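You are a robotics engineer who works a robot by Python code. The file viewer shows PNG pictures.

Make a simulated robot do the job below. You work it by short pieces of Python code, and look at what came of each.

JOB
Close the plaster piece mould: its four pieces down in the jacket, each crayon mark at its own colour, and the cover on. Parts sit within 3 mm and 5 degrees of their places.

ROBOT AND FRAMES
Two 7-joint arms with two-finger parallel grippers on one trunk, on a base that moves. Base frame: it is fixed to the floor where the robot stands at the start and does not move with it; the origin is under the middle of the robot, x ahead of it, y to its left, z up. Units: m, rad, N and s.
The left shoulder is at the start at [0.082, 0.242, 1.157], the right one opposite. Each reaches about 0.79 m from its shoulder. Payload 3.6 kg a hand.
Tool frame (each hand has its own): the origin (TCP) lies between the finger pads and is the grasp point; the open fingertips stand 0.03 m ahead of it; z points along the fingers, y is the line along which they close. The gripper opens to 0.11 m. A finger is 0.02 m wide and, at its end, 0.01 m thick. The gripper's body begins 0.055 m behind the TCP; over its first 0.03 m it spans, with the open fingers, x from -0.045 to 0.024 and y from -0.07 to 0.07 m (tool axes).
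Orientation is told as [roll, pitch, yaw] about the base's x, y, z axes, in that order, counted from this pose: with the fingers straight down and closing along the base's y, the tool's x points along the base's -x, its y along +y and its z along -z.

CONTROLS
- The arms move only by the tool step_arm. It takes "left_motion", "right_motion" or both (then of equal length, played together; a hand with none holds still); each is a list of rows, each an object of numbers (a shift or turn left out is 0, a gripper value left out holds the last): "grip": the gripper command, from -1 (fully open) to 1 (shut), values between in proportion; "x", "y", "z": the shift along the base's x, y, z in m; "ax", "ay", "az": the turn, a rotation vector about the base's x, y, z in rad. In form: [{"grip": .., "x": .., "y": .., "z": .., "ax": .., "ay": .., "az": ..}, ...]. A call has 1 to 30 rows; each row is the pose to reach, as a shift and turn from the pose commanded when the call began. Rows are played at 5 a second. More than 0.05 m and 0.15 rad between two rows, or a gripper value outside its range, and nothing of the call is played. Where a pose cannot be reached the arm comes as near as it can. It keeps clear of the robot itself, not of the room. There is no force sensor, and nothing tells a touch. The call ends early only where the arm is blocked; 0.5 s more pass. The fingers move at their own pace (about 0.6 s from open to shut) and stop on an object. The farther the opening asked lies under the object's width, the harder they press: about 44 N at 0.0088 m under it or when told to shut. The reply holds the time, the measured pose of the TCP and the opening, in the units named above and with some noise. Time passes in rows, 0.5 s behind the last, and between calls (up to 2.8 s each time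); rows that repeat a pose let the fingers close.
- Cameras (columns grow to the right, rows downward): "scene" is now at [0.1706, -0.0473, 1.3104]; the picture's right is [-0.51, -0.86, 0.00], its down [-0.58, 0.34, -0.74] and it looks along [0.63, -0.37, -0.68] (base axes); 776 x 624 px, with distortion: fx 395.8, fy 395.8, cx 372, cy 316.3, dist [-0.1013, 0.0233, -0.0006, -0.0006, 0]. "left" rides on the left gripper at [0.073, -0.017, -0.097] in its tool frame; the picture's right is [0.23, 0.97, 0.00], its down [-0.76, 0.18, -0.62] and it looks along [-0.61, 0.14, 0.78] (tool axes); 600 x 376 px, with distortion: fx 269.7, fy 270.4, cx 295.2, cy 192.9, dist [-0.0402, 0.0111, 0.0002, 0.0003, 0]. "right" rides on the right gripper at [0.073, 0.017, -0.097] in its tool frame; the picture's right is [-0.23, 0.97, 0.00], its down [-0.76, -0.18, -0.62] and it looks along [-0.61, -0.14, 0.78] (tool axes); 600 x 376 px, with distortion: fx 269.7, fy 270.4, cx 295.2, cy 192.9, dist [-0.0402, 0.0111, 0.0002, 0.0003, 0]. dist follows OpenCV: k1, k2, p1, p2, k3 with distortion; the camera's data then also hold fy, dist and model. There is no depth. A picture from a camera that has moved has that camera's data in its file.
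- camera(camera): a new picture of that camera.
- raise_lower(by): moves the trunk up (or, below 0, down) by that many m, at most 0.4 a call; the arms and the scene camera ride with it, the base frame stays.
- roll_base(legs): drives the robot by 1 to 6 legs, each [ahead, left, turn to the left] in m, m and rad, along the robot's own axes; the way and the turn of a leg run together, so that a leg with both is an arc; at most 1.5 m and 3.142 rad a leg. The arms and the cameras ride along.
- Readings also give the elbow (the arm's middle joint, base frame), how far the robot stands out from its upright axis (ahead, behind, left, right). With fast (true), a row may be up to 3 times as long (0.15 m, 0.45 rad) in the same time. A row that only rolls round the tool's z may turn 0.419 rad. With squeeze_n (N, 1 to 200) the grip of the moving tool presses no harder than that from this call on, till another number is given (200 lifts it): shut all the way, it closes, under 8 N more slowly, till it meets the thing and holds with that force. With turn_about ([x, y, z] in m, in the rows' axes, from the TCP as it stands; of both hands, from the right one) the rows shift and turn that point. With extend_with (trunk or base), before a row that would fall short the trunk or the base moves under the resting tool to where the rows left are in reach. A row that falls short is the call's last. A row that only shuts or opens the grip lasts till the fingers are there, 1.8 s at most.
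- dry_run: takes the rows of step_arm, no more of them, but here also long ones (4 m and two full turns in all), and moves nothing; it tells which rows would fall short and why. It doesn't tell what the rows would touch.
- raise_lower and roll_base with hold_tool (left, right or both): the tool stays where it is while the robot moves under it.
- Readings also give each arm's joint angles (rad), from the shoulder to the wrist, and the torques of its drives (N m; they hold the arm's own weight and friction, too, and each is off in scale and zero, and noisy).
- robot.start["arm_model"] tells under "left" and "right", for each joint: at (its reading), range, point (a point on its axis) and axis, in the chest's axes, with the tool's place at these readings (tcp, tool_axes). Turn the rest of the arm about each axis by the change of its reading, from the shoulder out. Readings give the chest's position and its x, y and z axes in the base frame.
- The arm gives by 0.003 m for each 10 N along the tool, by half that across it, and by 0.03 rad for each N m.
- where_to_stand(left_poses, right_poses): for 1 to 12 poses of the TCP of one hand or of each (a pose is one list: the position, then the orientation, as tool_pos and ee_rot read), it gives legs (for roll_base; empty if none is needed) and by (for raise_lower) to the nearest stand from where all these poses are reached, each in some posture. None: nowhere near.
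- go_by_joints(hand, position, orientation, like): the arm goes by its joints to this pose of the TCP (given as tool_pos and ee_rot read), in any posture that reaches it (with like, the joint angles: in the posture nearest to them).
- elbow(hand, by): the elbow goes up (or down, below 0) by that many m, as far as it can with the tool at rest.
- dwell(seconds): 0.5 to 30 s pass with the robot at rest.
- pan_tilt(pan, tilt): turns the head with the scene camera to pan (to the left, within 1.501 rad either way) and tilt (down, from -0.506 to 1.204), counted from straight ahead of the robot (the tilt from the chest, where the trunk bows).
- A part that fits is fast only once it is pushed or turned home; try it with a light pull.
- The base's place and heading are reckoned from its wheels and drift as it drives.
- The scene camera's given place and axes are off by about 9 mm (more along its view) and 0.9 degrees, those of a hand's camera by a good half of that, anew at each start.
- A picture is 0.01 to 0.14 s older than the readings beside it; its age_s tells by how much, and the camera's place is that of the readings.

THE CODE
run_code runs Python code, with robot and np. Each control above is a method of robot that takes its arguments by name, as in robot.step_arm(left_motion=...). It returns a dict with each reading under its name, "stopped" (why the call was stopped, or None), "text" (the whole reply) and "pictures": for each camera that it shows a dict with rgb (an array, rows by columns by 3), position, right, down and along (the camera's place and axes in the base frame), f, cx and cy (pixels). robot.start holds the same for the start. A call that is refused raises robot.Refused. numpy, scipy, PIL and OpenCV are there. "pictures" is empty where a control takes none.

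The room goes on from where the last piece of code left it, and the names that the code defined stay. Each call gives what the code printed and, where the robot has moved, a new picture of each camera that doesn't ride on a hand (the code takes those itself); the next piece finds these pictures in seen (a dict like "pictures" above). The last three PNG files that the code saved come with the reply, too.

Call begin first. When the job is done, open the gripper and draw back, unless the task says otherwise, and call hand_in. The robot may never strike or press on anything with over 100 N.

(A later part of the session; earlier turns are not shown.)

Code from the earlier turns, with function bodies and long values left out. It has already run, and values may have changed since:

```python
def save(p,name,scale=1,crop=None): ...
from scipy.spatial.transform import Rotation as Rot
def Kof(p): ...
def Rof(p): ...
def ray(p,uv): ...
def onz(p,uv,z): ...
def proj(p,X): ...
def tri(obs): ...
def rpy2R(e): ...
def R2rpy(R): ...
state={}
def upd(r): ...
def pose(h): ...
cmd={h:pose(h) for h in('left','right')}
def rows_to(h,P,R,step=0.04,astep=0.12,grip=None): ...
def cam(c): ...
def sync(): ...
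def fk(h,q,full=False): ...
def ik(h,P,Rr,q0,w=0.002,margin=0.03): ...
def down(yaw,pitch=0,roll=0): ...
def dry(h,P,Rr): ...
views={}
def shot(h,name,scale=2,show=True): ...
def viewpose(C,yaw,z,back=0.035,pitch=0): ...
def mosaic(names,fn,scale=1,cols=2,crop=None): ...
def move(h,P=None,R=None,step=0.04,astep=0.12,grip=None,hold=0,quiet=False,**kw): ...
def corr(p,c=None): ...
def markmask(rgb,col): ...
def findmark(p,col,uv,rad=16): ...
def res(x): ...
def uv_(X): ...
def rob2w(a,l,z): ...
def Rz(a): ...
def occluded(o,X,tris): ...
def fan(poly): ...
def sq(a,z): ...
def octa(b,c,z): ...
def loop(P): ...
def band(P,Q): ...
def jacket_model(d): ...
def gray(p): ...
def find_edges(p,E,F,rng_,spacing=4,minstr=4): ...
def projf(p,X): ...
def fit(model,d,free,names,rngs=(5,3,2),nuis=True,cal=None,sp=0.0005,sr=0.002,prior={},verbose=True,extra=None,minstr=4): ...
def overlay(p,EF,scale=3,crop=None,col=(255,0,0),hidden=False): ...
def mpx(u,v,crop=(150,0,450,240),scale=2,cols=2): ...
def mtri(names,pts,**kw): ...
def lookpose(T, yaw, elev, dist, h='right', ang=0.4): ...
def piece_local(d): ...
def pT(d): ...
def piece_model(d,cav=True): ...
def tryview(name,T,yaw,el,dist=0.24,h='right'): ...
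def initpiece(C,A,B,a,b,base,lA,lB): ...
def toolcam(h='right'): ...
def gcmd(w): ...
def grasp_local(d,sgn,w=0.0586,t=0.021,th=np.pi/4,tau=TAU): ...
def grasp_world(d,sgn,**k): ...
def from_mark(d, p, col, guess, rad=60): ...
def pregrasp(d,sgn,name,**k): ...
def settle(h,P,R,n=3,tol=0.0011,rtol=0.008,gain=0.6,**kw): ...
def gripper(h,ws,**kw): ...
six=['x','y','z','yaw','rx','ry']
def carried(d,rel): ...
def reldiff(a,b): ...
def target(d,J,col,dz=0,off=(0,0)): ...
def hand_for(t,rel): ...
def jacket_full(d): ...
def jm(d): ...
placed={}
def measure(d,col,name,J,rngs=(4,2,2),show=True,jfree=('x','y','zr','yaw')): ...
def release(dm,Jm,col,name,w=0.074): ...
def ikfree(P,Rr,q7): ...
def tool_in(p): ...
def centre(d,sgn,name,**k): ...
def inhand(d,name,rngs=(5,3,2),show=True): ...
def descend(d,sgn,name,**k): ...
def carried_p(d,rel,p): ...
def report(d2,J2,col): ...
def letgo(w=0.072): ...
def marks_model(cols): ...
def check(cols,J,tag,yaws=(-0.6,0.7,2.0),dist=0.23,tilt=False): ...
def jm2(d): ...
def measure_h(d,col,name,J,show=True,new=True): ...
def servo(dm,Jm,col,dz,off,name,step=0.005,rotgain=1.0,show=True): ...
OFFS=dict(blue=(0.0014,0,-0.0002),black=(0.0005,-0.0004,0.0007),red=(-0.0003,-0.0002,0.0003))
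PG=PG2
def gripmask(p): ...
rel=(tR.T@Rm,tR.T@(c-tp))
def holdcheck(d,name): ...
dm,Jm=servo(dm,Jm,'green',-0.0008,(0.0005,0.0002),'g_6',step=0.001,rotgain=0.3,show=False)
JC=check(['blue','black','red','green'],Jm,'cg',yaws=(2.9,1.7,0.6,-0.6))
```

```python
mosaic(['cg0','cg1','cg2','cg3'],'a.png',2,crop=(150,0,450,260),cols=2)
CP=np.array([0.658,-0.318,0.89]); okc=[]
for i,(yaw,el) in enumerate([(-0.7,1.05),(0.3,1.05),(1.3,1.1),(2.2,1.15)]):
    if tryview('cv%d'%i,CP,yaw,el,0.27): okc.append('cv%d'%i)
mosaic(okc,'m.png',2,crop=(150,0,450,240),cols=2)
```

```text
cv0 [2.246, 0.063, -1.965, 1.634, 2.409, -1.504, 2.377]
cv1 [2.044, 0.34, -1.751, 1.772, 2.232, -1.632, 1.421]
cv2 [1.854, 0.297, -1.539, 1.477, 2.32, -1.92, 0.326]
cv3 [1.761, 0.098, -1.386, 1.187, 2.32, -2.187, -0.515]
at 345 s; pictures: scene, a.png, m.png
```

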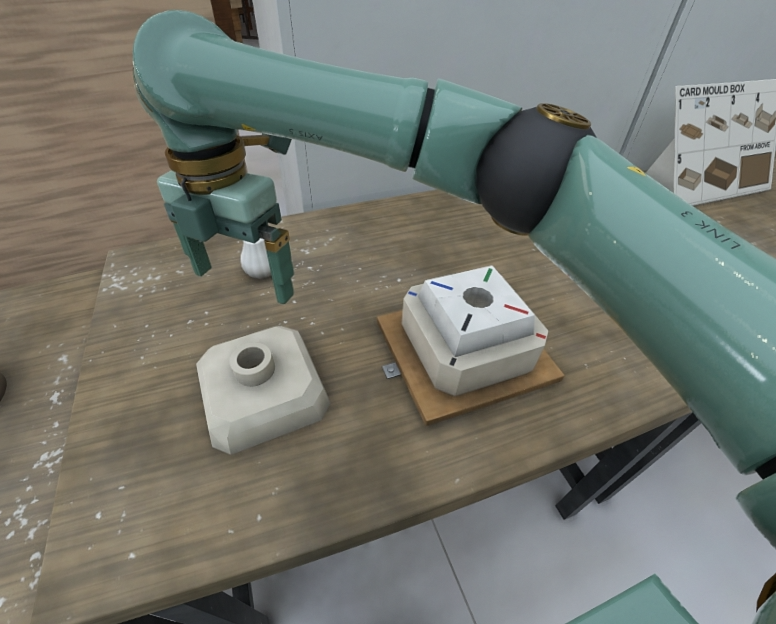

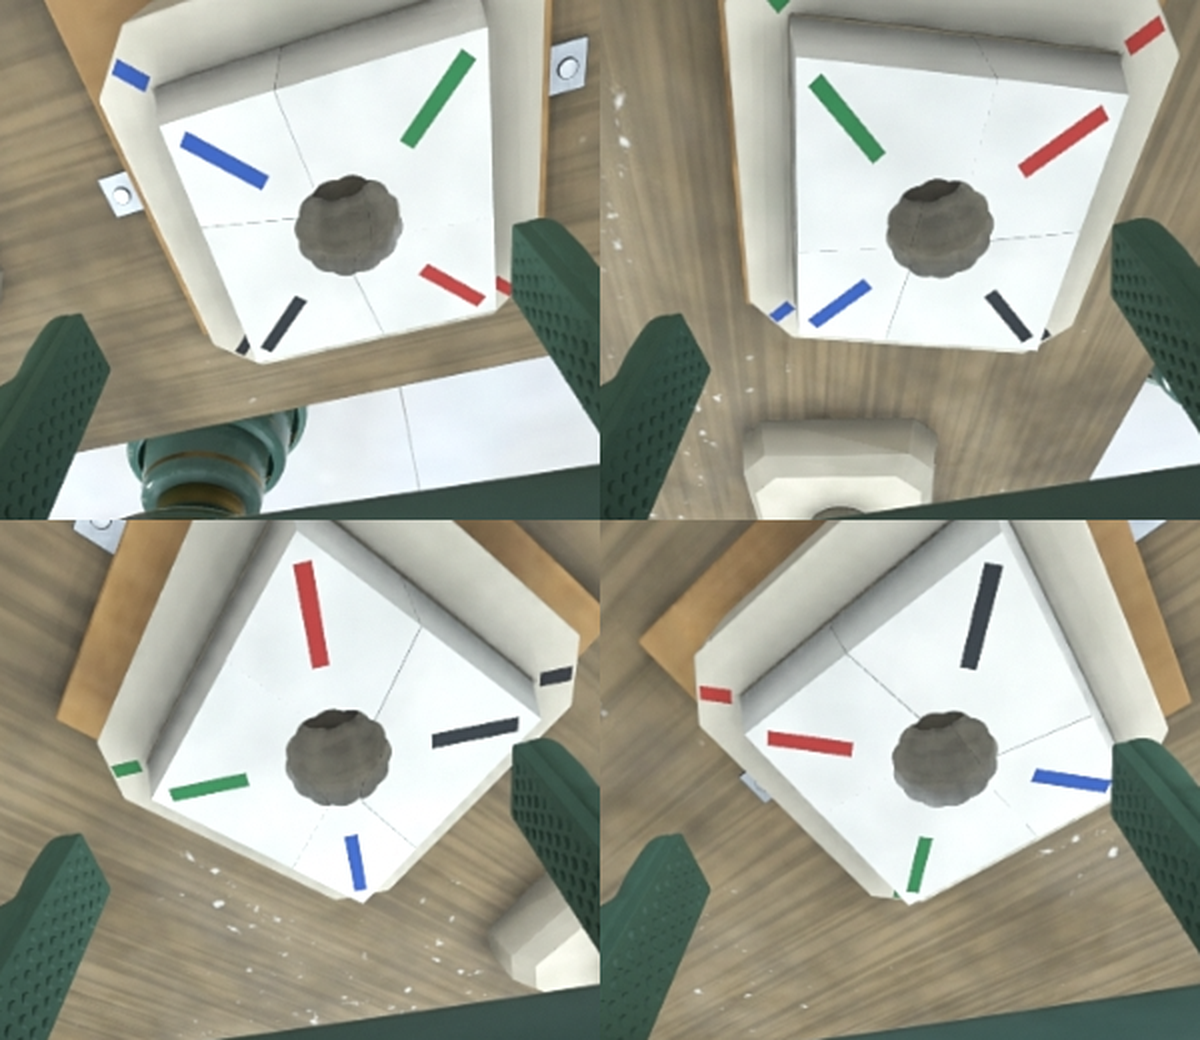

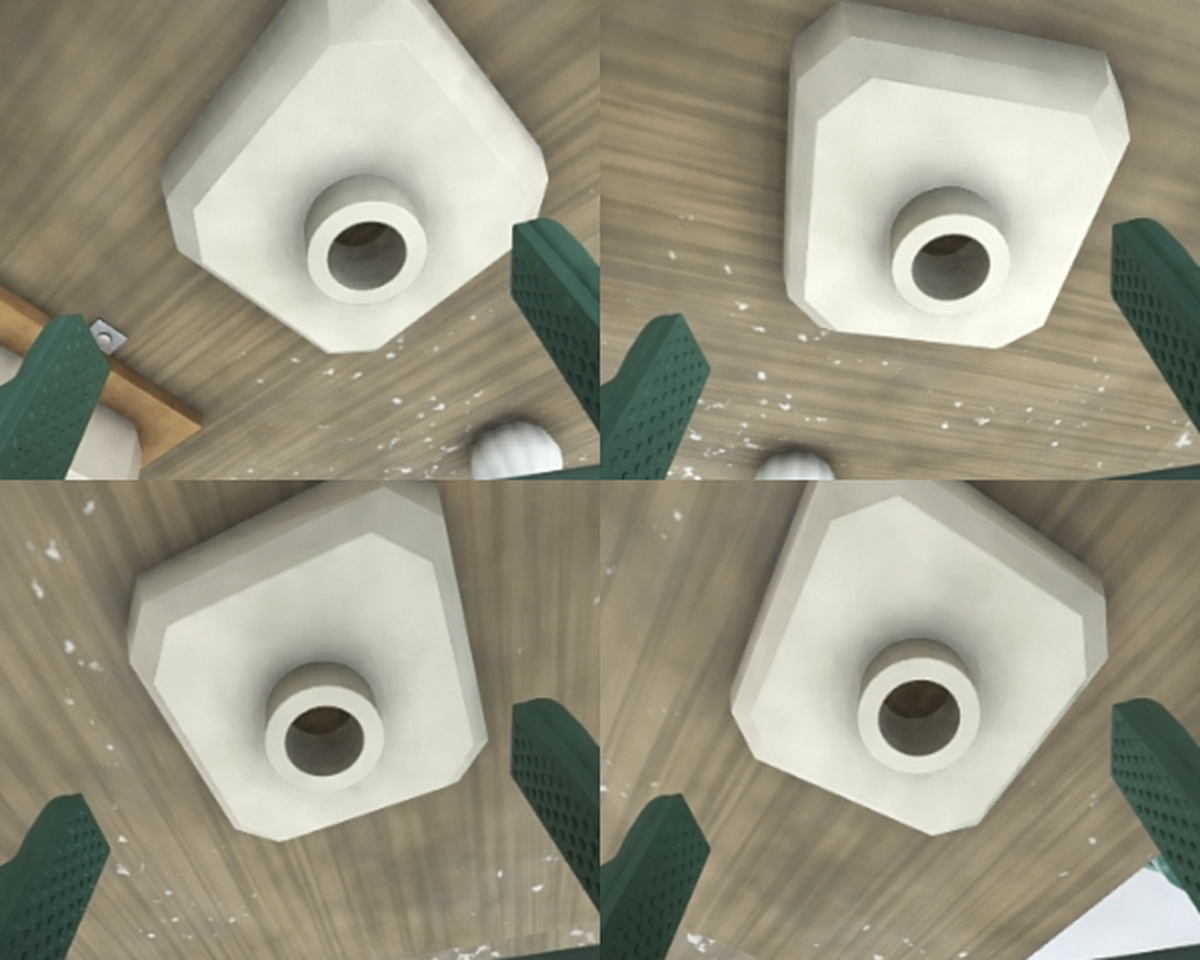

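```python
print(mtri(okc,[(366,256),(951,266),(324,741),(919,718)]))
T1=mtri(okc,[(193,211),(874,78),(370,532),(1083,614)]); print(T1)
T2=mtri(okc,[(201,266),(817,122),(168,624+0)][:2]); print(T2)
def circ(r,z,n=20): t=np.arange(n)*2*np.pi/n; return np.c_[r*np.cos(t),r*np.sin(t),np.full(n,z)]
def cover_model(d):
    T=octa(d['b2'],d['c2'],d['z2']);M=octa(d['b'],d['c'],d['z1']);B=octa(d['b0'],d['c'],0)
    CO=circ(d['ro'],d['z3']);CI=circ(d['ri'],d['z3']);CB=circ(d['rb'],d['z2'])
    E=loop(T)+loop(M)+loop(B)+loop(CO)+loop(CI)+loop(CB)+[(M[i],B[i]) for i in range(8)]
    F=fan(list(T))+band(T,M)+band(M,B)+band(CO,CB)+band(CO,CI)
    Rm,c=pT(d); return np.array(E)@Rm.T+c,np.array(F)@Rm.T+c
cc_=mtri(okc,[(366,256),(951,266),(324,741),(919,718)])[0]
CD=dict(x=cc_[0],y=cc_[1],z=0.839,yaw=-0.2,rx=0,ry=0,b=0.0827,b0=0.0827,c=0.0206,z1=0.034,b2=0.068,c2=0.018,z2=T1[0][2]-0.839,z3=cc_[2]-0.839,ro=0.025,rb=0.026,ri=0.016)
mosaic([overlay(corr(views[n]),cover_model(CD),2,500) for n in okc],'m.png')
```

```text
(array([ 0.6676, -0.3136,  0.9113]), [array([-0.2, -0.7]), array([-0.7,  0.3]), array([-0.3,  0.5]), array([0.3, 0.2])])
(array([ 0.6066, -0.3657,  0.858 ]), [array([ 4.2, -0.2]), array([-15.7,   0.1]), array([ 9.3, -0.7]), array([-7.4,  6.8])])
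(array([ 0.6149, -0.3751,  0.8911]), [array([-0.3, -0.3]), array([-0.1,  0.5])])
at 345 s; pictures: m.png
```

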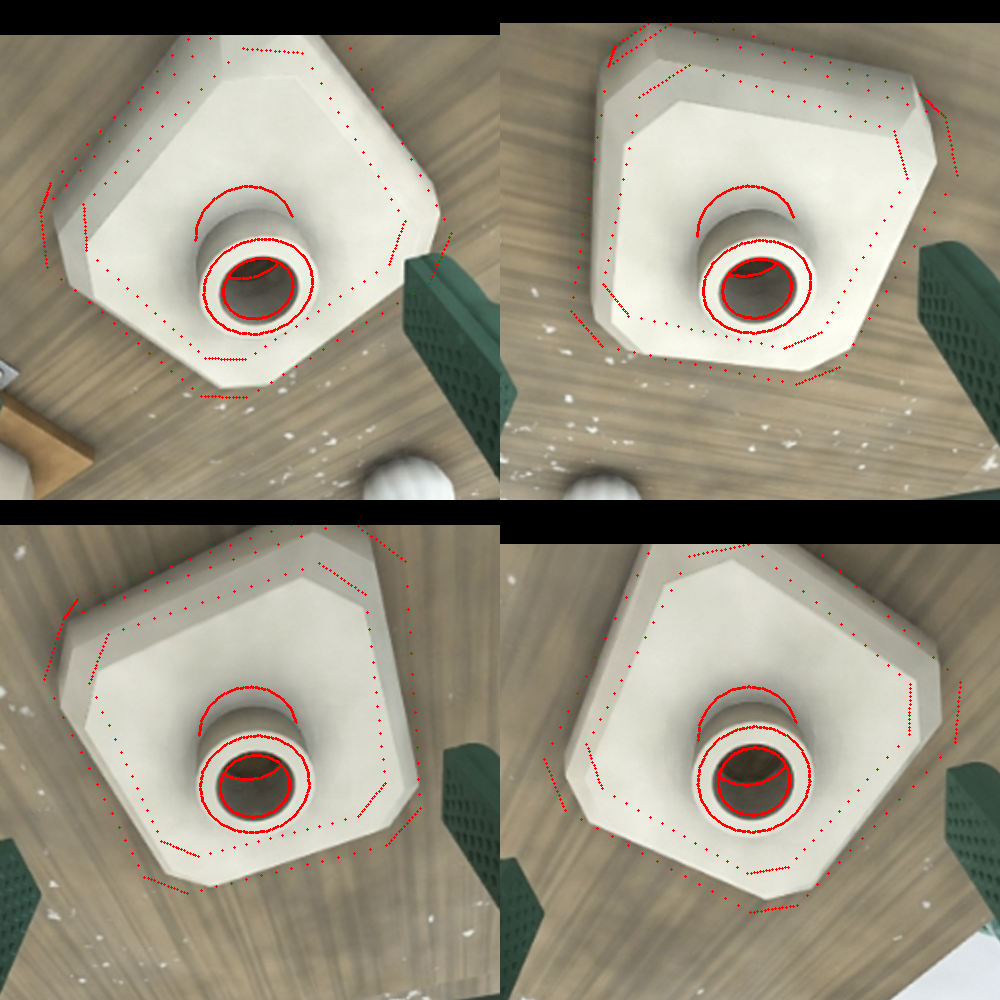

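```python
print(mtri(okc,[(193,211),(874,78),(433,562),(1085,680)]))
pts=[(874,78),(817,122),(803,300),(831,331),(998,348),(1044,324)]
X=np.array([onz(corr(views['cv1']),mpx(*u)[1],0.887) for u in pts])-cc_; print(X)
yw=np.arctan2(*(X[2]-X[1])[1::-1]); yw2=np.arctan2(*(X[4]-X[3])[1::-1])-np.pi/2; print(yw,yw2, X@Rz((yw+yw2)/2))
Xl=X@Rz((yw+yw2)/2); b2=np.abs(Xl[:,:2]).max(1).mean(); c2=b2-np.abs(Xl[:,:2]).min(1).mean()
CD.update(yaw=(yw+yw2)/2,z2=0.048,b2=b2,c2=c2,ro=0.026,ri=0.017,b=0.079,b0=0.079,c=0.018,z1=0.032)
CD,cs,_=fit(cover_model,CD,['x','y','yaw','b','b0','c','z1','b2','c2','z2','z3','ro','rb','ri'],okc,rngs=(5,3,2),minstr=3)
mosaic([overlay(p,cover_model(CD),2,500) for p in cs],'m.png')
```

```text
(array([ 0.5973, -0.3532,  0.8873]), [array([-0.2, -0.6]), array([-0.9, -0.1]), array([-0.4,  1.5]), array([ 0.5, -0.3])])
[[-0.0701 -0.0389 -0.0243]
 [-0.0516 -0.0617 -0.0243]
 [ 0.041  -0.0706 -0.0243]
 [ 0.0618 -0.0555 -0.0243]
 [ 0.0697  0.0428 -0.0243]
 [ 0.0502  0.0653 -0.0243]]
-0.09537759982111195 -0.07959725692769837 [[-0.0665 -0.0448 -0.0243]
 [-0.046  -0.066  -0.0243]
 [ 0.047  -0.0667 -0.0243]
 [ 0.0665 -0.0499 -0.0243]
 [ 0.0657  0.0487 -0.0243]
 [ 0.0443  0.0694 -0.0243]]
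n [279, 303, 293, 315] rms 0.342
x 0.6679(0.0003), y -0.3135(0.0003), yaw -0.0871(0.0014), b 0.0770(0.0001), b0 0.0828(0.0001), c 0.0203(0.0002), z1 0.0328(0.0004), b2 0.0668(0.0001), c2 0.0204(0.0002), z2 0.0472(0.0004), z3 0.0732(0.0004), ro 0.0275(0.0001), rb 0.0279(0.0001), ri 0.0182(0.0001)
at 345 s; pictures: m.png
```

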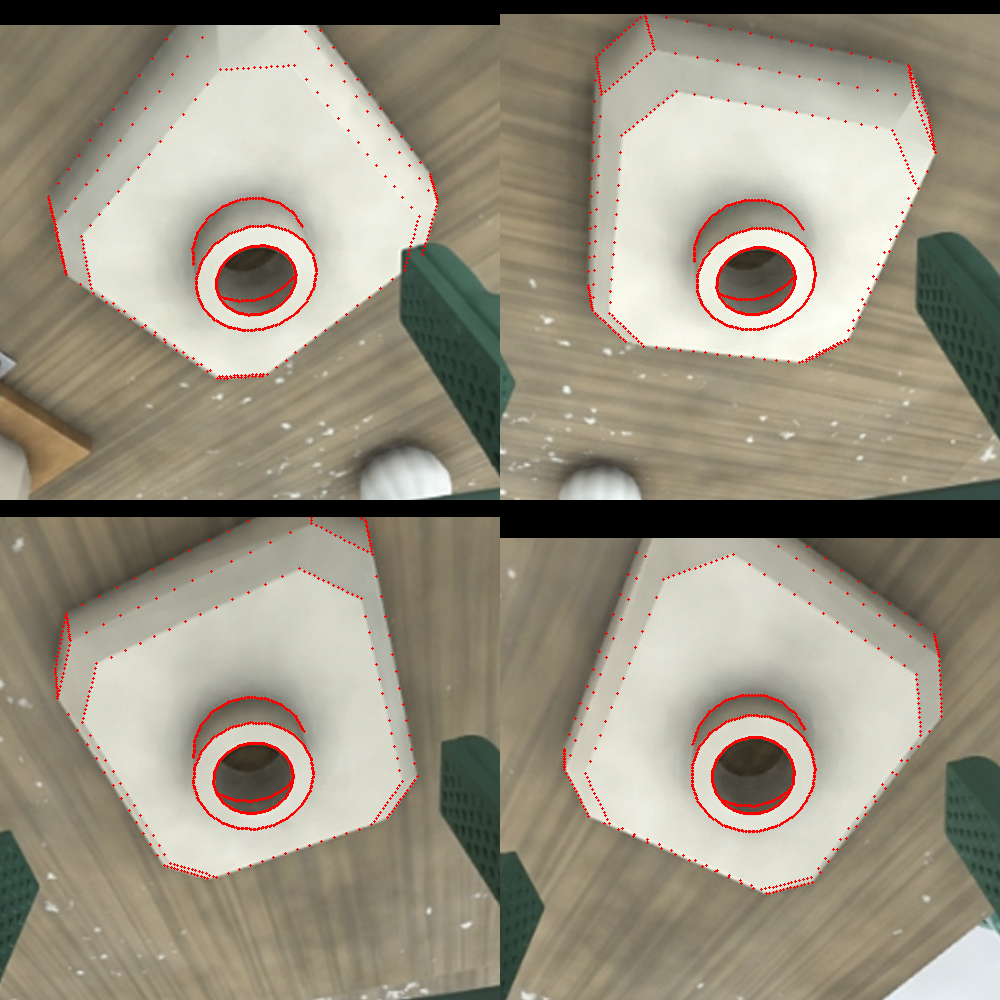

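```python
def cgrasp(d): return np.array([d['x'],d['y'],d['z']+d['z2']+0.0045+0.03]),down(d['yaw'])
Pg,Rg=cgrasp(CD)
move('right',Pg+[0,0,0.09],Rg,grip=gcmd(0.08))
move('right',Pg+[0,0,0.045],Rg,step=0.015,hold=1)
p=shot('right','c_pre',show=False)
C2,cs,_=fit(cover_model,CD,['x','y','z','yaw'],['c_pre'],rngs=(5,3,2),nuis=False,minstr=3)
save(overlay(cs[0],cover_model(C2),2),'b.png')
assert np.hypot(C2['x']-CD['x'],C2['y']-CD['y'])<0.004
move('right',Pg+[0,0,0.002],Rg,step=0.008,hold=1)
for i in range(3):
    p=shot('right','c_dn',show=False)
    C2,cs,_=fit(cover_model,C2,['x','y','z','yaw'],['c_dn'],rngs=(5,3,2),nuis=False,minstr=3)
    Pg,Rg=cgrasp(C2); tp,tR=tool_in(p); e=Pg-tp; er=Rot.from_matrix(Rg@tR.T).as_rotvec(); print((e*1000).round(1),er.round(3))
    if np.linalg.norm(e[:2])<0.0009 and abs(e[2])<0.0012 or i==2: break
    assert np.linalg.norm(e)<0.007
    move('right',cmd['right'][0]+0.8*e,Rot.from_rotvec(0.5*er).as_matrix()@cmd['right'][1],hold=1,quiet=True)
save(overlay(cs[0],cover_model(C2),2),'a.png')
```

```text
right pos [ 0.6659 -0.313   1.0094] rpy [ 0.001  0.    -0.087] err [-2.031   0.5286 -1.3215] [ 0.001  -0.0001  0.0001] w 0.0799
right pos [ 0.6658 -0.3135  0.9654] rpy [-0.001  0.    -0.083] err [-2.131   0.0286 -0.3215] [-0.001   0.0001  0.0041] w 0.0799
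n [252] rms 0.304
x 0.6668(0.0001), y -0.3127(0.0001), z 0.8400(0.0001), yaw -0.0884(0.0021)
right pos [ 0.6665 -0.314   0.924 ] rpy [-0.001  0.    -0.083] err [-1.431  -0.4714  1.2785] [-0.001   0.0001  0.0041] w 0.0799
n [283] rms 0.464
x 0.6670(0.0000), y -0.3126(0.0001), z 0.8392(0.0001), yaw -0.0889(0.0015)
[ 0.9 -0.2 -2.1] [-0.002  0.001 -0.004]
n [298] rms 0.505
x 0.6680(0.0000), y -0.3137(0.0001), z 0.8396(0.0001), yaw -0.0871(0.0015)
[ 0.3 -0.4 -0.4] [-0.002 -0.    -0.003]
at 353 s; pictures: scene, b.png, a.png
```

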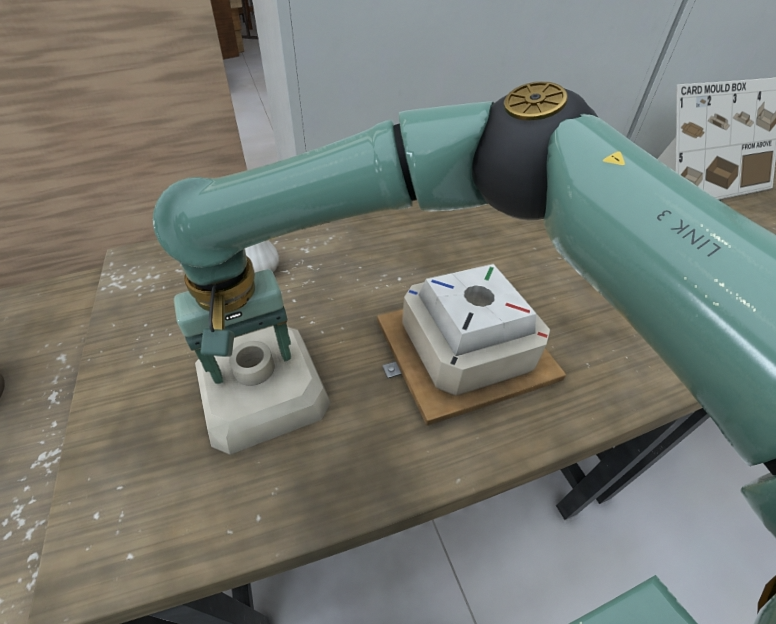

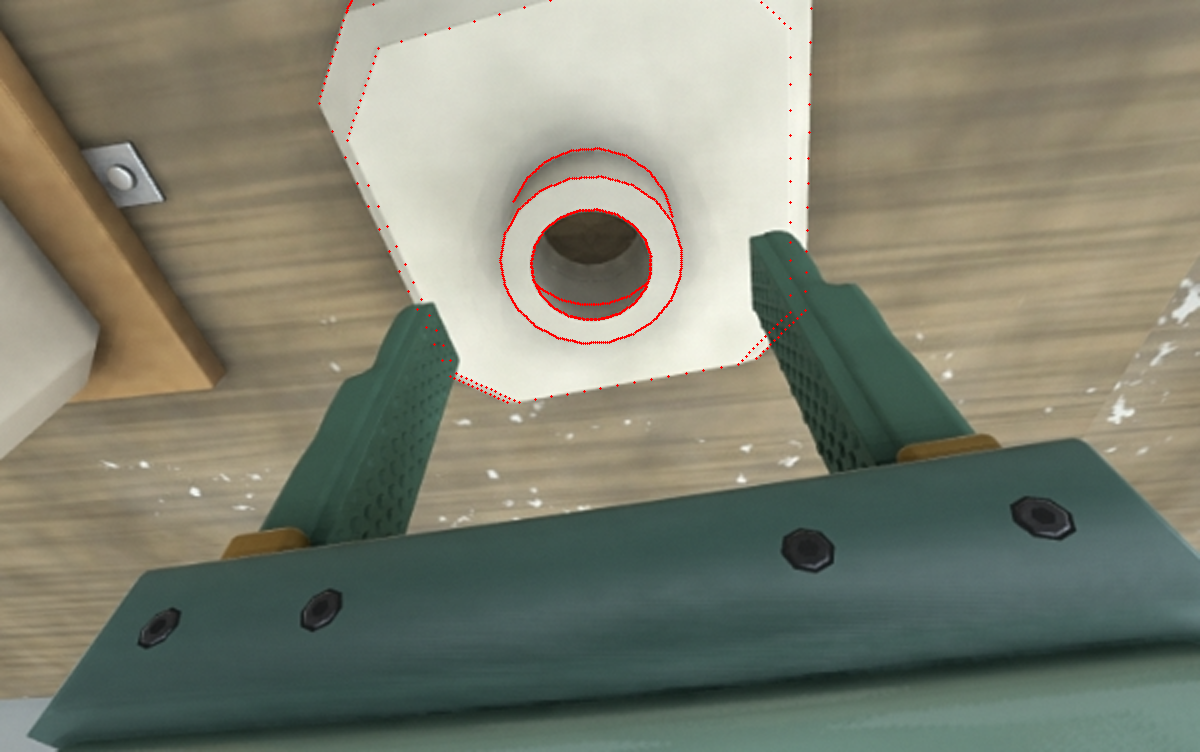

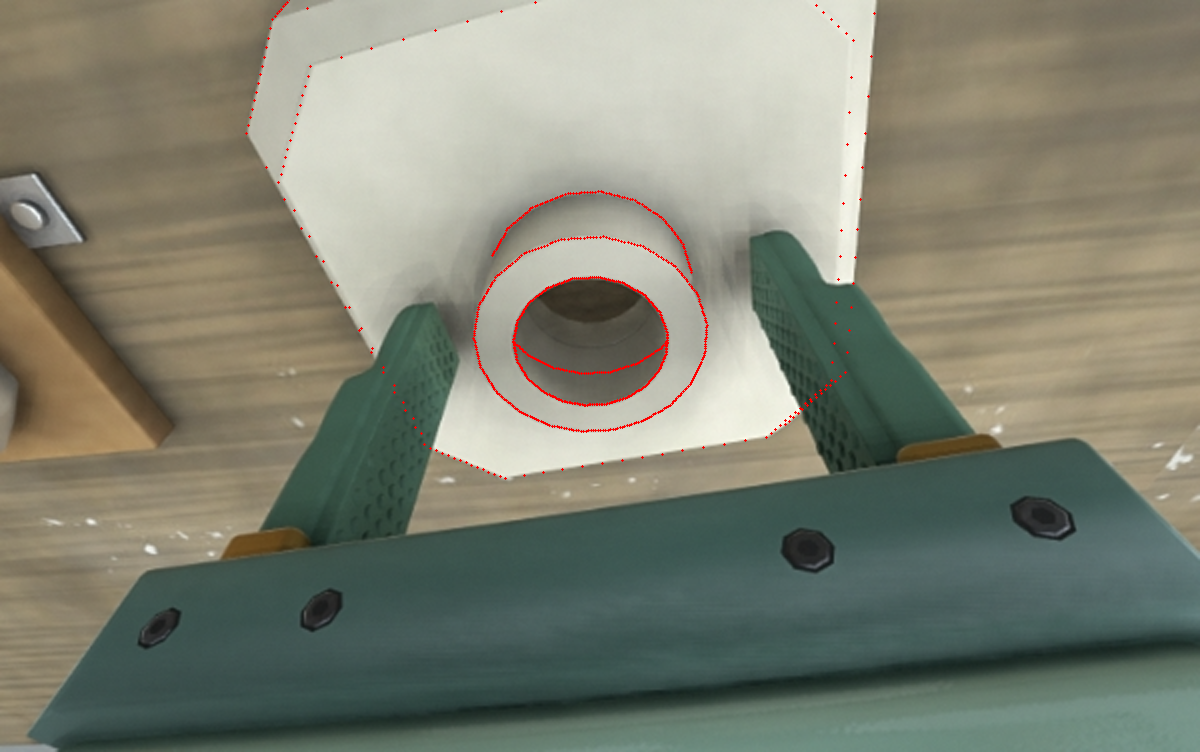

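```python
def cover_model(d):
    T=octa(d['b2'],d['c2'],d['z2']);M=octa(d['b'],d['c'],d['z1']);B=octa(d['b0'],d['c'],0)
    CO=circ(d['ro'],d['z3']);CI=circ(d['ri'],d['z3']);CB=circ(d['rb'],d['z2'])
    E=loop(T)+loop(M)+loop(B)+loop(CO)+loop(CI)+loop(CB)+[(M[i],B[i]) for i in range(8)]
    F=fan(list(T))+band(T,M)+band(M,B)+band(CO,CB)+fan(list(CO))
    Rm,c=pT(d); return np.array(E)@Rm.T+c,np.array(F)@Rm.T+c
def chold(name,g=None,show=False):
    p=shot('right',name,show=False); g=carried_p(CD,rel,p) if g is None else g
    g2,cs,_=fit(cover_model,g,six,[name],rngs=(4,2,2),nuis=False,prior=dict(rx=(g['rx'],0.01),ry=(g['ry'],0.01)),minstr=3)
    if show: save(overlay(cs[0],cover_model(g2),2),name+'.png')
    Rm,c=pT(g2); tp,tR=tool_in(p); return (tR.T@Rm,tR.T@(c-tp))
gripper('right',[0.072,0.066,0.060,0.056,0.053,0.05,0.0,0.0,0.0],squeeze_n=44)
rel=chold('c_gr',C2); print(state['right_joint torques'])
move('right',cmd['right'][0]+[0,0,0.015],step=0.003,hold=3); print(state['right_joint torques'])
r2=chold('c_up'); reldiff(rel,r2)
upd(robot.dwell(seconds=2)); r3=chold('c_up',show=True); reldiff(r2,r3); rel=r3
```

```text
w 0.0537 None
n [291] rms 0.446
x 0.6681(0.0001), y -0.3132(0.0000), z 0.8395(0.0001), yaw -0.0861(0.0013), rx 0.0017(0.0014), ry 0.0015(0.0014)
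[10.79, -0.24, 7.61, -0.58, 0.34, 0.34, -0.02]
right pos [ 0.6681 -0.3144  0.936 ] rpy [-0.001  0.002 -0.083] err [-0.5866 -0.722  -0.0612] [0.0004 0.0016 0.0061] w 0.0537
[13.65, 1.14, 10.14, -1.76, 0.0, 0.07, 0.0]
n [294] rms 0.448
x 0.6680(0.0001), y -0.3116(0.0000), z 0.8536(0.0001), yaw -0.0850(0.0013), rx -0.0002(0.0014), ry -0.0001(0.0014)
rel change: rot [-0.     -0.0001 -0.0001] mid-point mm [-0.  0.  0.]
n [298] rms 0.45
x 0.6680(0.0001), y -0.3116(0.0000), z 0.8535(0.0001), yaw -0.0851(0.0013), rx -0.0002(0.0014), ry -0.0002(0.0014)
rel change: rot [ 0.0001 -0.0002  0.0001] mid-point mm [-0. -0. -0.]
at 360 s; pictures: scene, c_up.png
```

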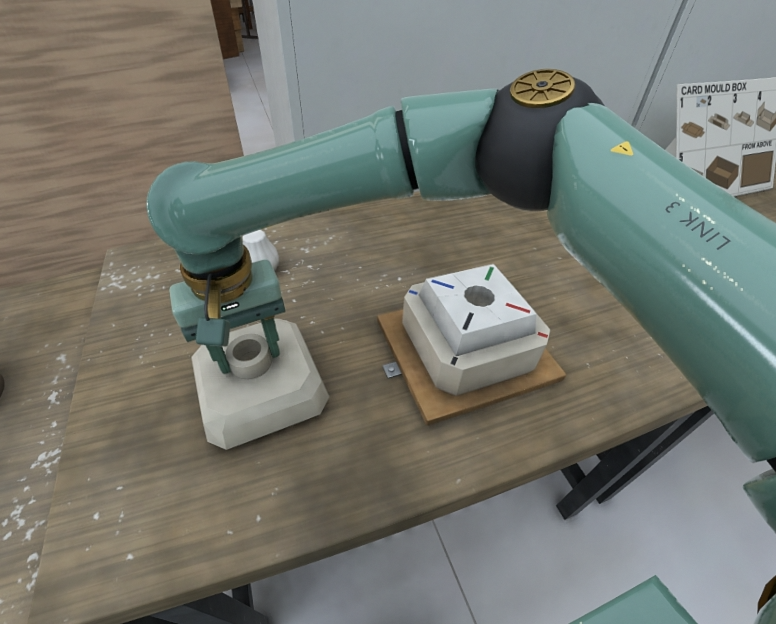

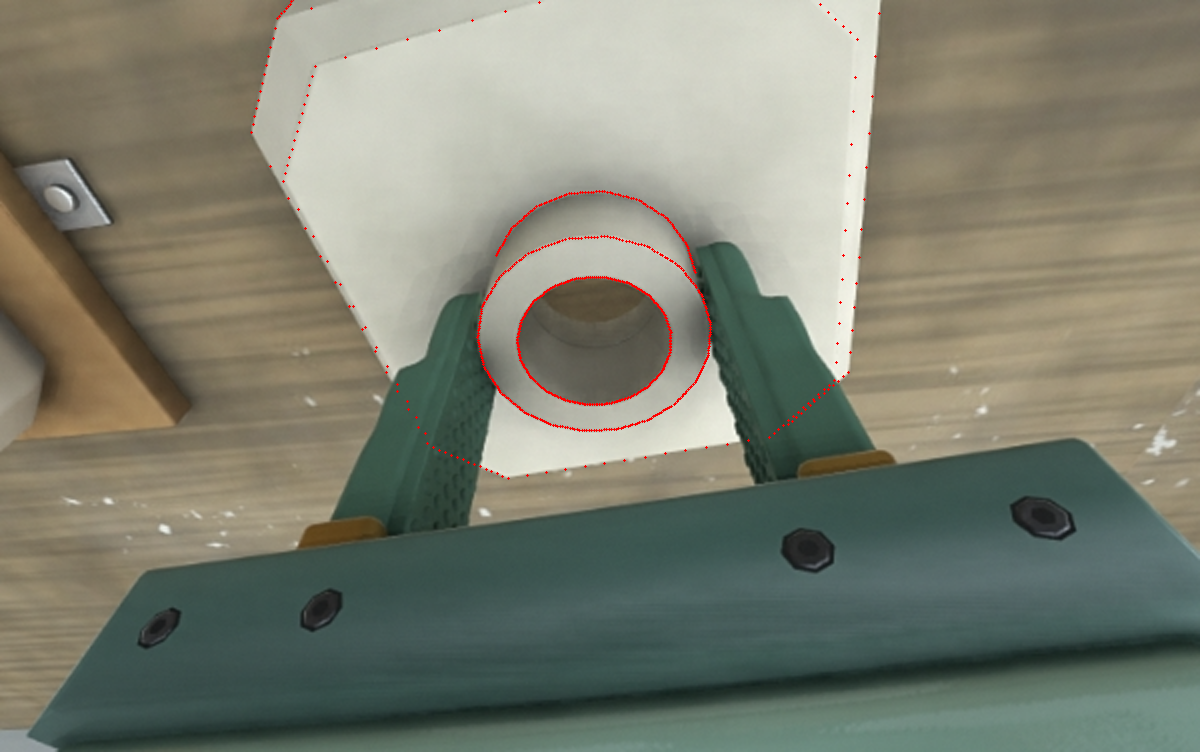

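```python
OFFS=dict(blue=(0.0005,0.0005,0.0003),black=(0.0005,-0.0004,0.0006),red=(-0.0005,-0.0003,0.0005),green=(-0.0005,0.0005,0.0003))
def ctarget(J,dz=0): 
    o=dict(CD); o.update(x=J['x'],y=J['y'],z=J['zr']+dz,yaw=J['yaw'],rx=0,ry=0); return o
move('right',cmd['right'][0]+[0,0,0.135],step=0.015)
P,Rr=hand_for(ctarget(JC,0.068),rel); t=dry('right',P,Rr); print(t); assert 'every' in t
Pm=cmd['right'][0]*0.62+P*0.38
move('right',Pm,Rr,step=0.02,hold=2)
p=shot('right','c_mid',show=False); dcv=carried_p(CD,rel,p)
J2,cs,_=fit(jm2,JC,['x','y','yaw'],['c_mid'],rngs=(4,2,2),nuis=False,extra=cover_model(dcv)[1]); print({k:round(float(JC[k]),4) for k in('x','y','yaw')})
E1,F1=cover_model(dcv);E2,F2=jm2(J2); save(overlay(cs[0],(np.vstack([E1,E2]),np.vstack([F1,F2])),2),'a.png')
move('right',P,Rr,step=0.02)
P,Rr=hand_for(ctarget(JC,0.045),rel)
move('right',P,Rr,step=0.006,hold=2); settle('right',P,Rr); print(state['right_joint angles'],state['right_joint torques'])
r2=chold('c_ov',show=True); reldiff(rel,r2)
ps=shot('scene','s_ov',show=False); save(ps,'b.png',4,(360,170,600,430))
```

```text
right pos [ 0.6681 -0.3124  1.0713] rpy [-0.003  0.004 -0.084] err [-0.5866  1.278   0.2388] [-0.0014  0.0037  0.0051] w 0.0537
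every row is in reach
right pos [ 0.636  -0.4273  1.0703] rpy [ 0.002  0.002 -0.191] err [ 0.6234 -0.7369 -0.6614] [0.0034 0.0008 0.0009] w 0.0537
n [227] rms 0.476
x 0.5800(0.0001), y -0.6096(0.0001), yaw -0.1932(0.0014)
{'x': 0.5816, 'y': -0.6104, 'yaw': -0.1944}
right pos [ 0.5819 -0.6105  1.0714] rpy [ 0.002  0.002 -0.191] err [0.8712 0.244  0.6014] [0.0034 0.0008 0.0009] w 0.0537
right pos [ 0.5804 -0.6119  1.0485] rpy [ 0.003  0.002 -0.191] err [-0.6288 -1.156   0.7014] [0.0043 0.0006 0.0009] w 0.0537
settled err mm [ 0.5  0.  -0.4] [-0.0072 -0.0012 -0.0011] w 0.0537
[2.197, 0.96, -1.939, 1.827, 2.402, -1.848, 1.415] [10.71, -1.61, 11.07, -1.92, -0.05, 0.05, -0.07]
n [289] rms 0.413
x 0.5817(0.0001), y -0.6104(0.0001), z 0.9639(0.0001), yaw -0.1938(0.0013), rx -0.0053(0.0014), ry -0.0021(0.0013)
rel change: rot [-0.      0.0006  0.0001] mid-point mm [-0.   0.   0.1]
at 369 s; pictures: scene, a.png, c_ov.png, b.png
```

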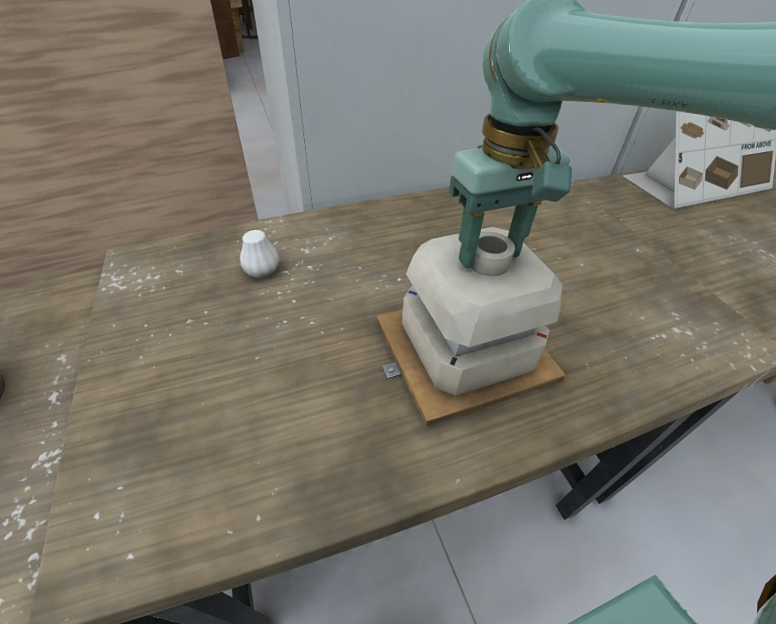

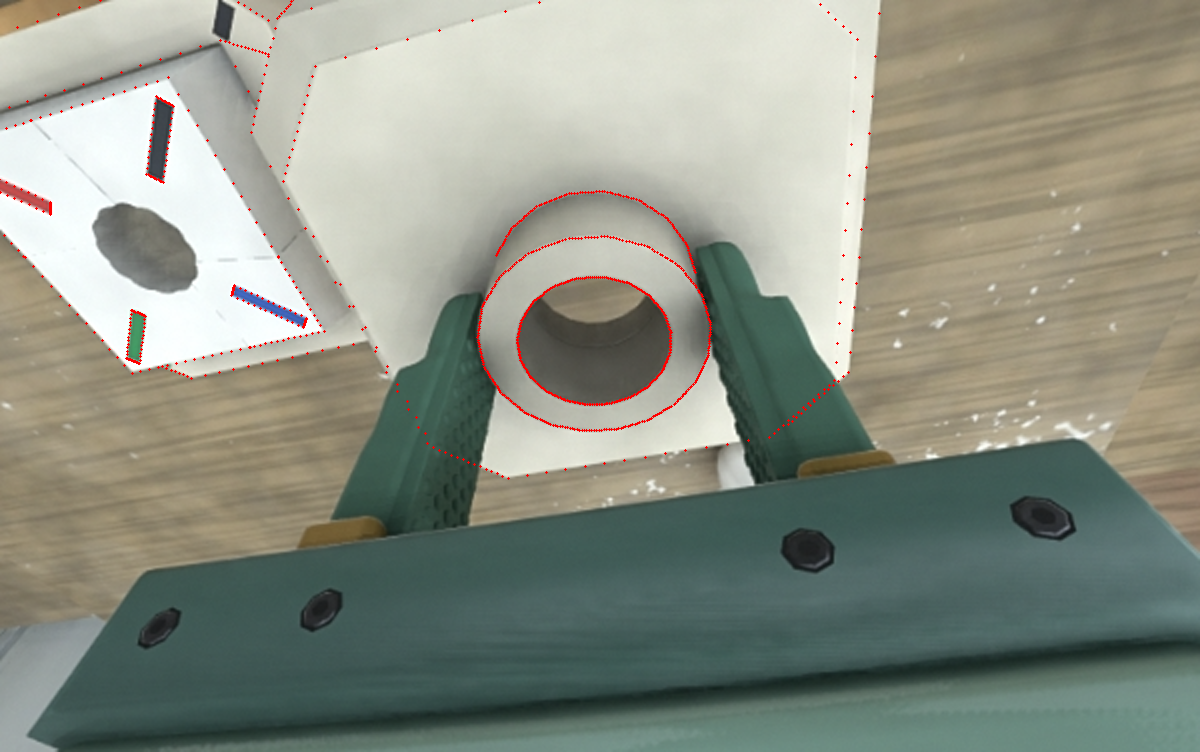

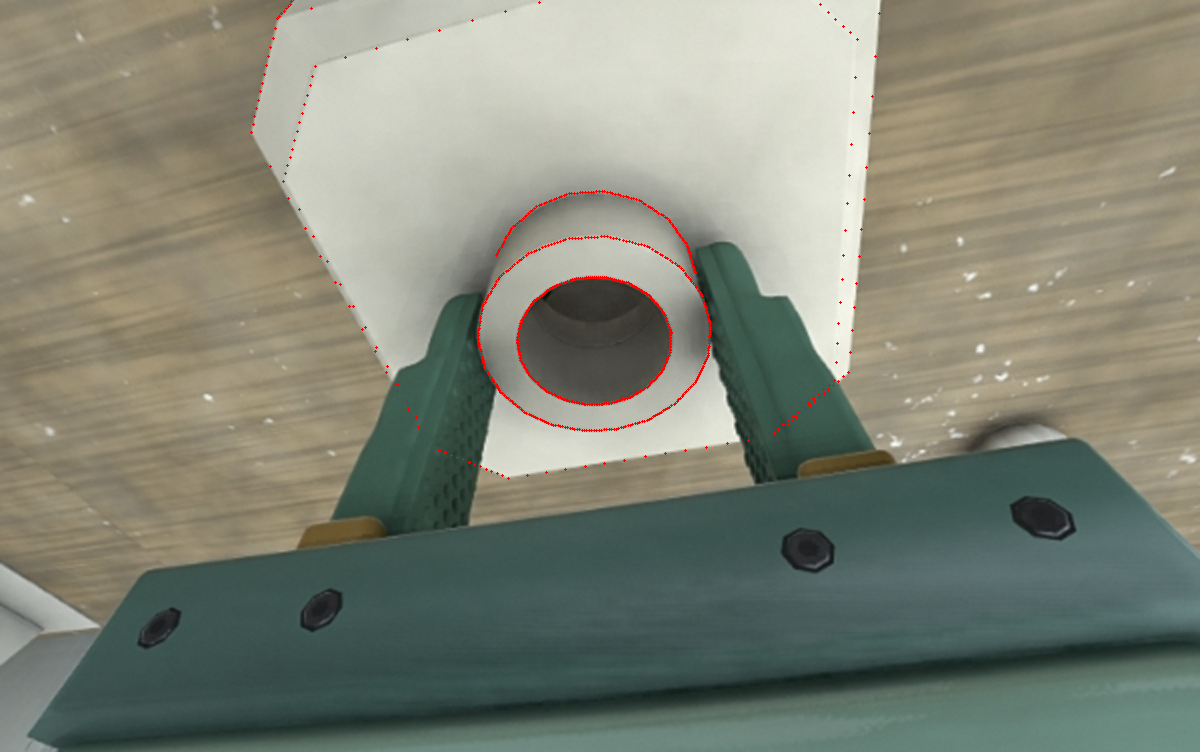

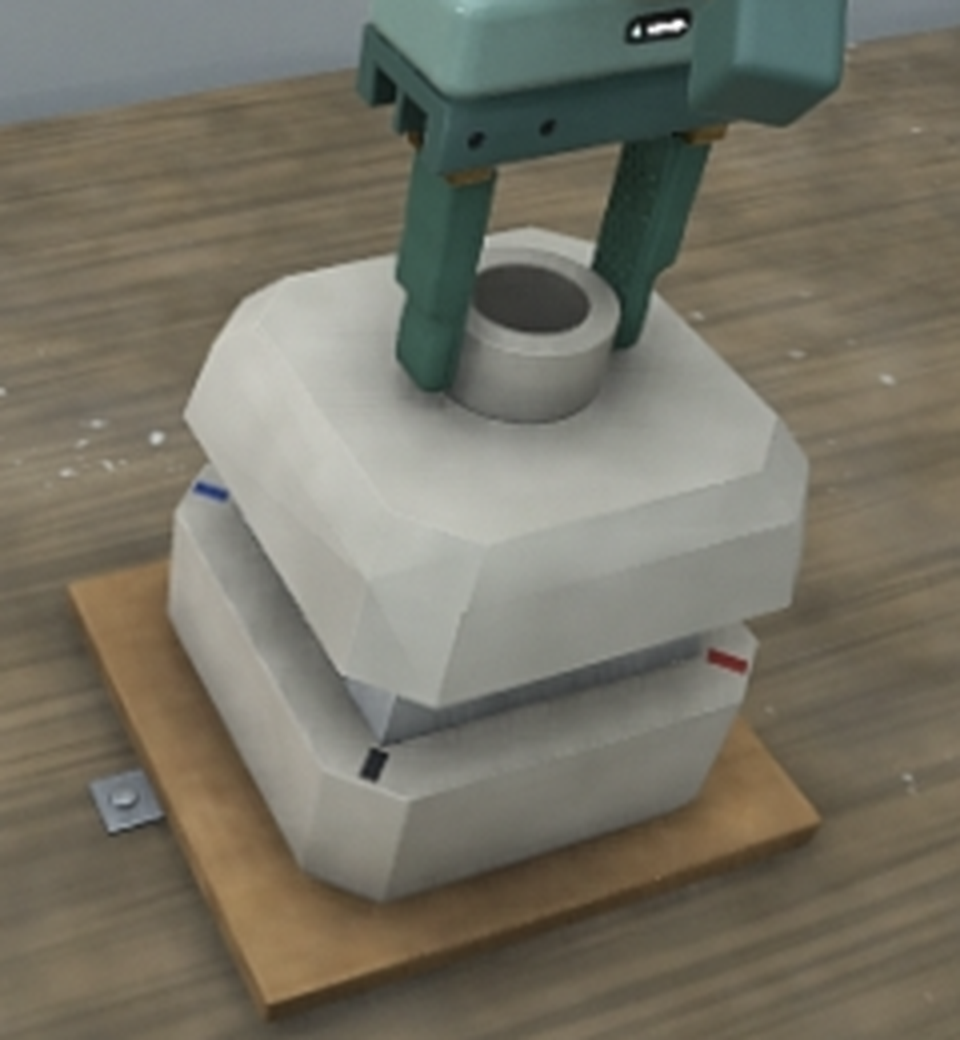

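```python
def cstep(dz,step,gain=0.6):
    p=shot('right','c_t',show=False); g=carried_p(CD,rel,p); t=ctarget(JC,dz)
    e=np.array([t['x']-g['x'],t['y']-g['y'],t['z']-g['z']]); e[:2]*=gain
    dR=Rot.from_rotvec(0.4*Rot.from_matrix(pT(t)[0]@pT(g)[0].T).as_rotvec()).as_matrix()
    move('right',cmd['right'][0]+e,dR@cmd['right'][1],step=step,hold=2,quiet=True)
    p=shot('right','c_t',show=False); g=carried_p(CD,rel,p)
    print('off mm',np.round([(g['x']-JC['x'])*1e3,(g['y']-JC['y'])*1e3,(g['z']-JC['zr'])*1e3],1),'deg',np.degrees([g['rx'],g['ry'],g['yaw']-JC['yaw']]).round(2),'err',((pose('right')[0]-cmd['right'][0])*1e3).round(1),state['right_joint torques'])
cstep(0.025,0.004); cstep(0.012,0.003); cstep(0.005,0.002)
ps=shot('scene','s_ov',show=False); save(ps,'b.png',4,(360,190,600,430))
```

```text
off mm [-0.1  1.2 27.3] deg [-0.33 -0.15  0.02] err [ 0.7  0.7 -0.7] [11.45, -1.2, 11.14, -1.44, 0.05, -0.01, -0.02]
off mm [ 0.  -1.2 10.2] deg [-0.01 -0.21  0.02] err [-0.6  0.3 -0.1] [10.79, -1.98, 11.34, -1.55, 0.0, 0.09, -0.02]
off mm [-0.9  0.8  5. ] deg [-0.05 -0.07 -0.02] err [ 1.1  0.1 -1.4] [11.3, -1.17, 11.16, -1.42, 0.04, 0.04, 0.0]
at 373 s; pictures: scene, b.png
```

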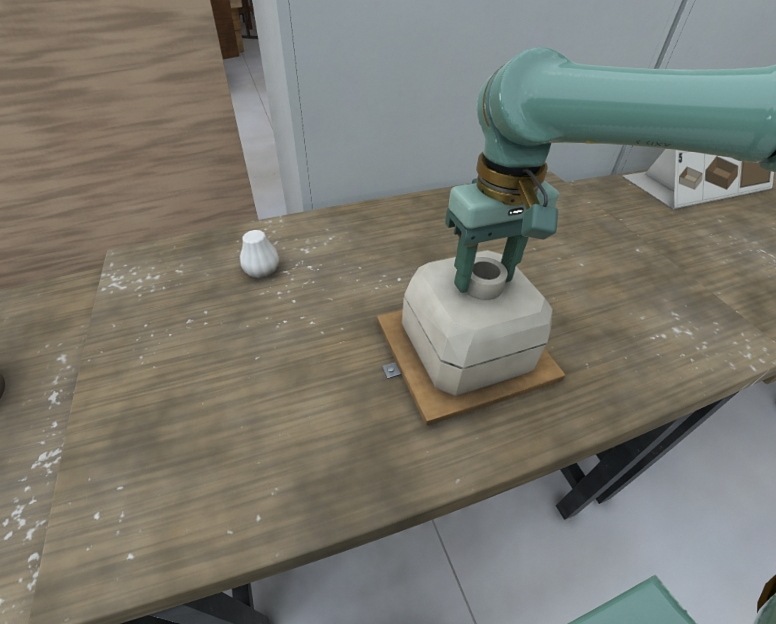

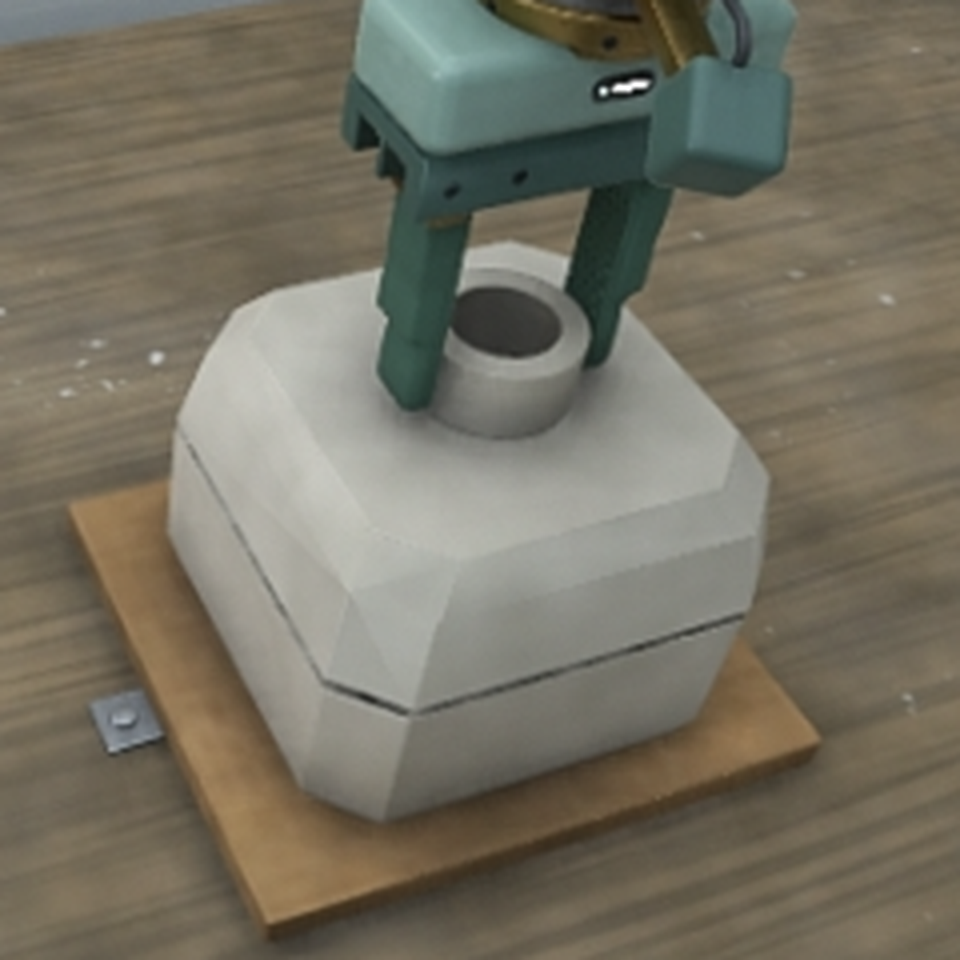

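```python
for i in range(6):
    move('right',cmd['right'][0]+[0,0,-0.0015],step=0.001,hold=1,quiet=True)
    p=shot('right','c_t',show=False); g=carried_p(CD,rel,p); tq=state['right_joint torques']
    print('off mm',np.round([(g['x']-JC['x'])*1e3,(g['y']-JC['y'])*1e3,(g['z']-JC['zr'])*1e3],1),'err',((pose('right')[0]-cmd['right'][0])*1e3).round(1),tq)
    if tq[2]<8.6: break
ps=shot('scene','s_ov',show=False); save(ps,'b.png',4,(360,190,600,430))
```

```text
off mm [0.8 0.3 4. ] err [ 0.8 -0.8 -0.3] [10.65, -1.37, 11.0, -1.29, -0.02, 0.15, -0.01]
off mm [1.2 1.2 2.8] err [ 0.5 -0.2 -0.8] [10.67, -1.5, 11.36, -1.38, 0.0, 0.06, -0.03]
off mm [-0.2  1.8  1.6] err [ 0.5 -0.7 -1. ] [11.09, -1.47, 11.08, -1.35, 0.02, 0.05, -0.04]
off mm [-1.1  1.8  0.3] err [ 0.4 -0.5  0.1] [10.14, -1.29, 10.51, -1.33, 0.3, -0.01, -0.08]
off mm [-0.7  1.7  0.2] err [ 0.6 -0.6  1.6] [8.51, -0.93, 8.48, -1.24, -0.38, 0.09, 0.02]
at 377 s; pictures: scene, b.png
```

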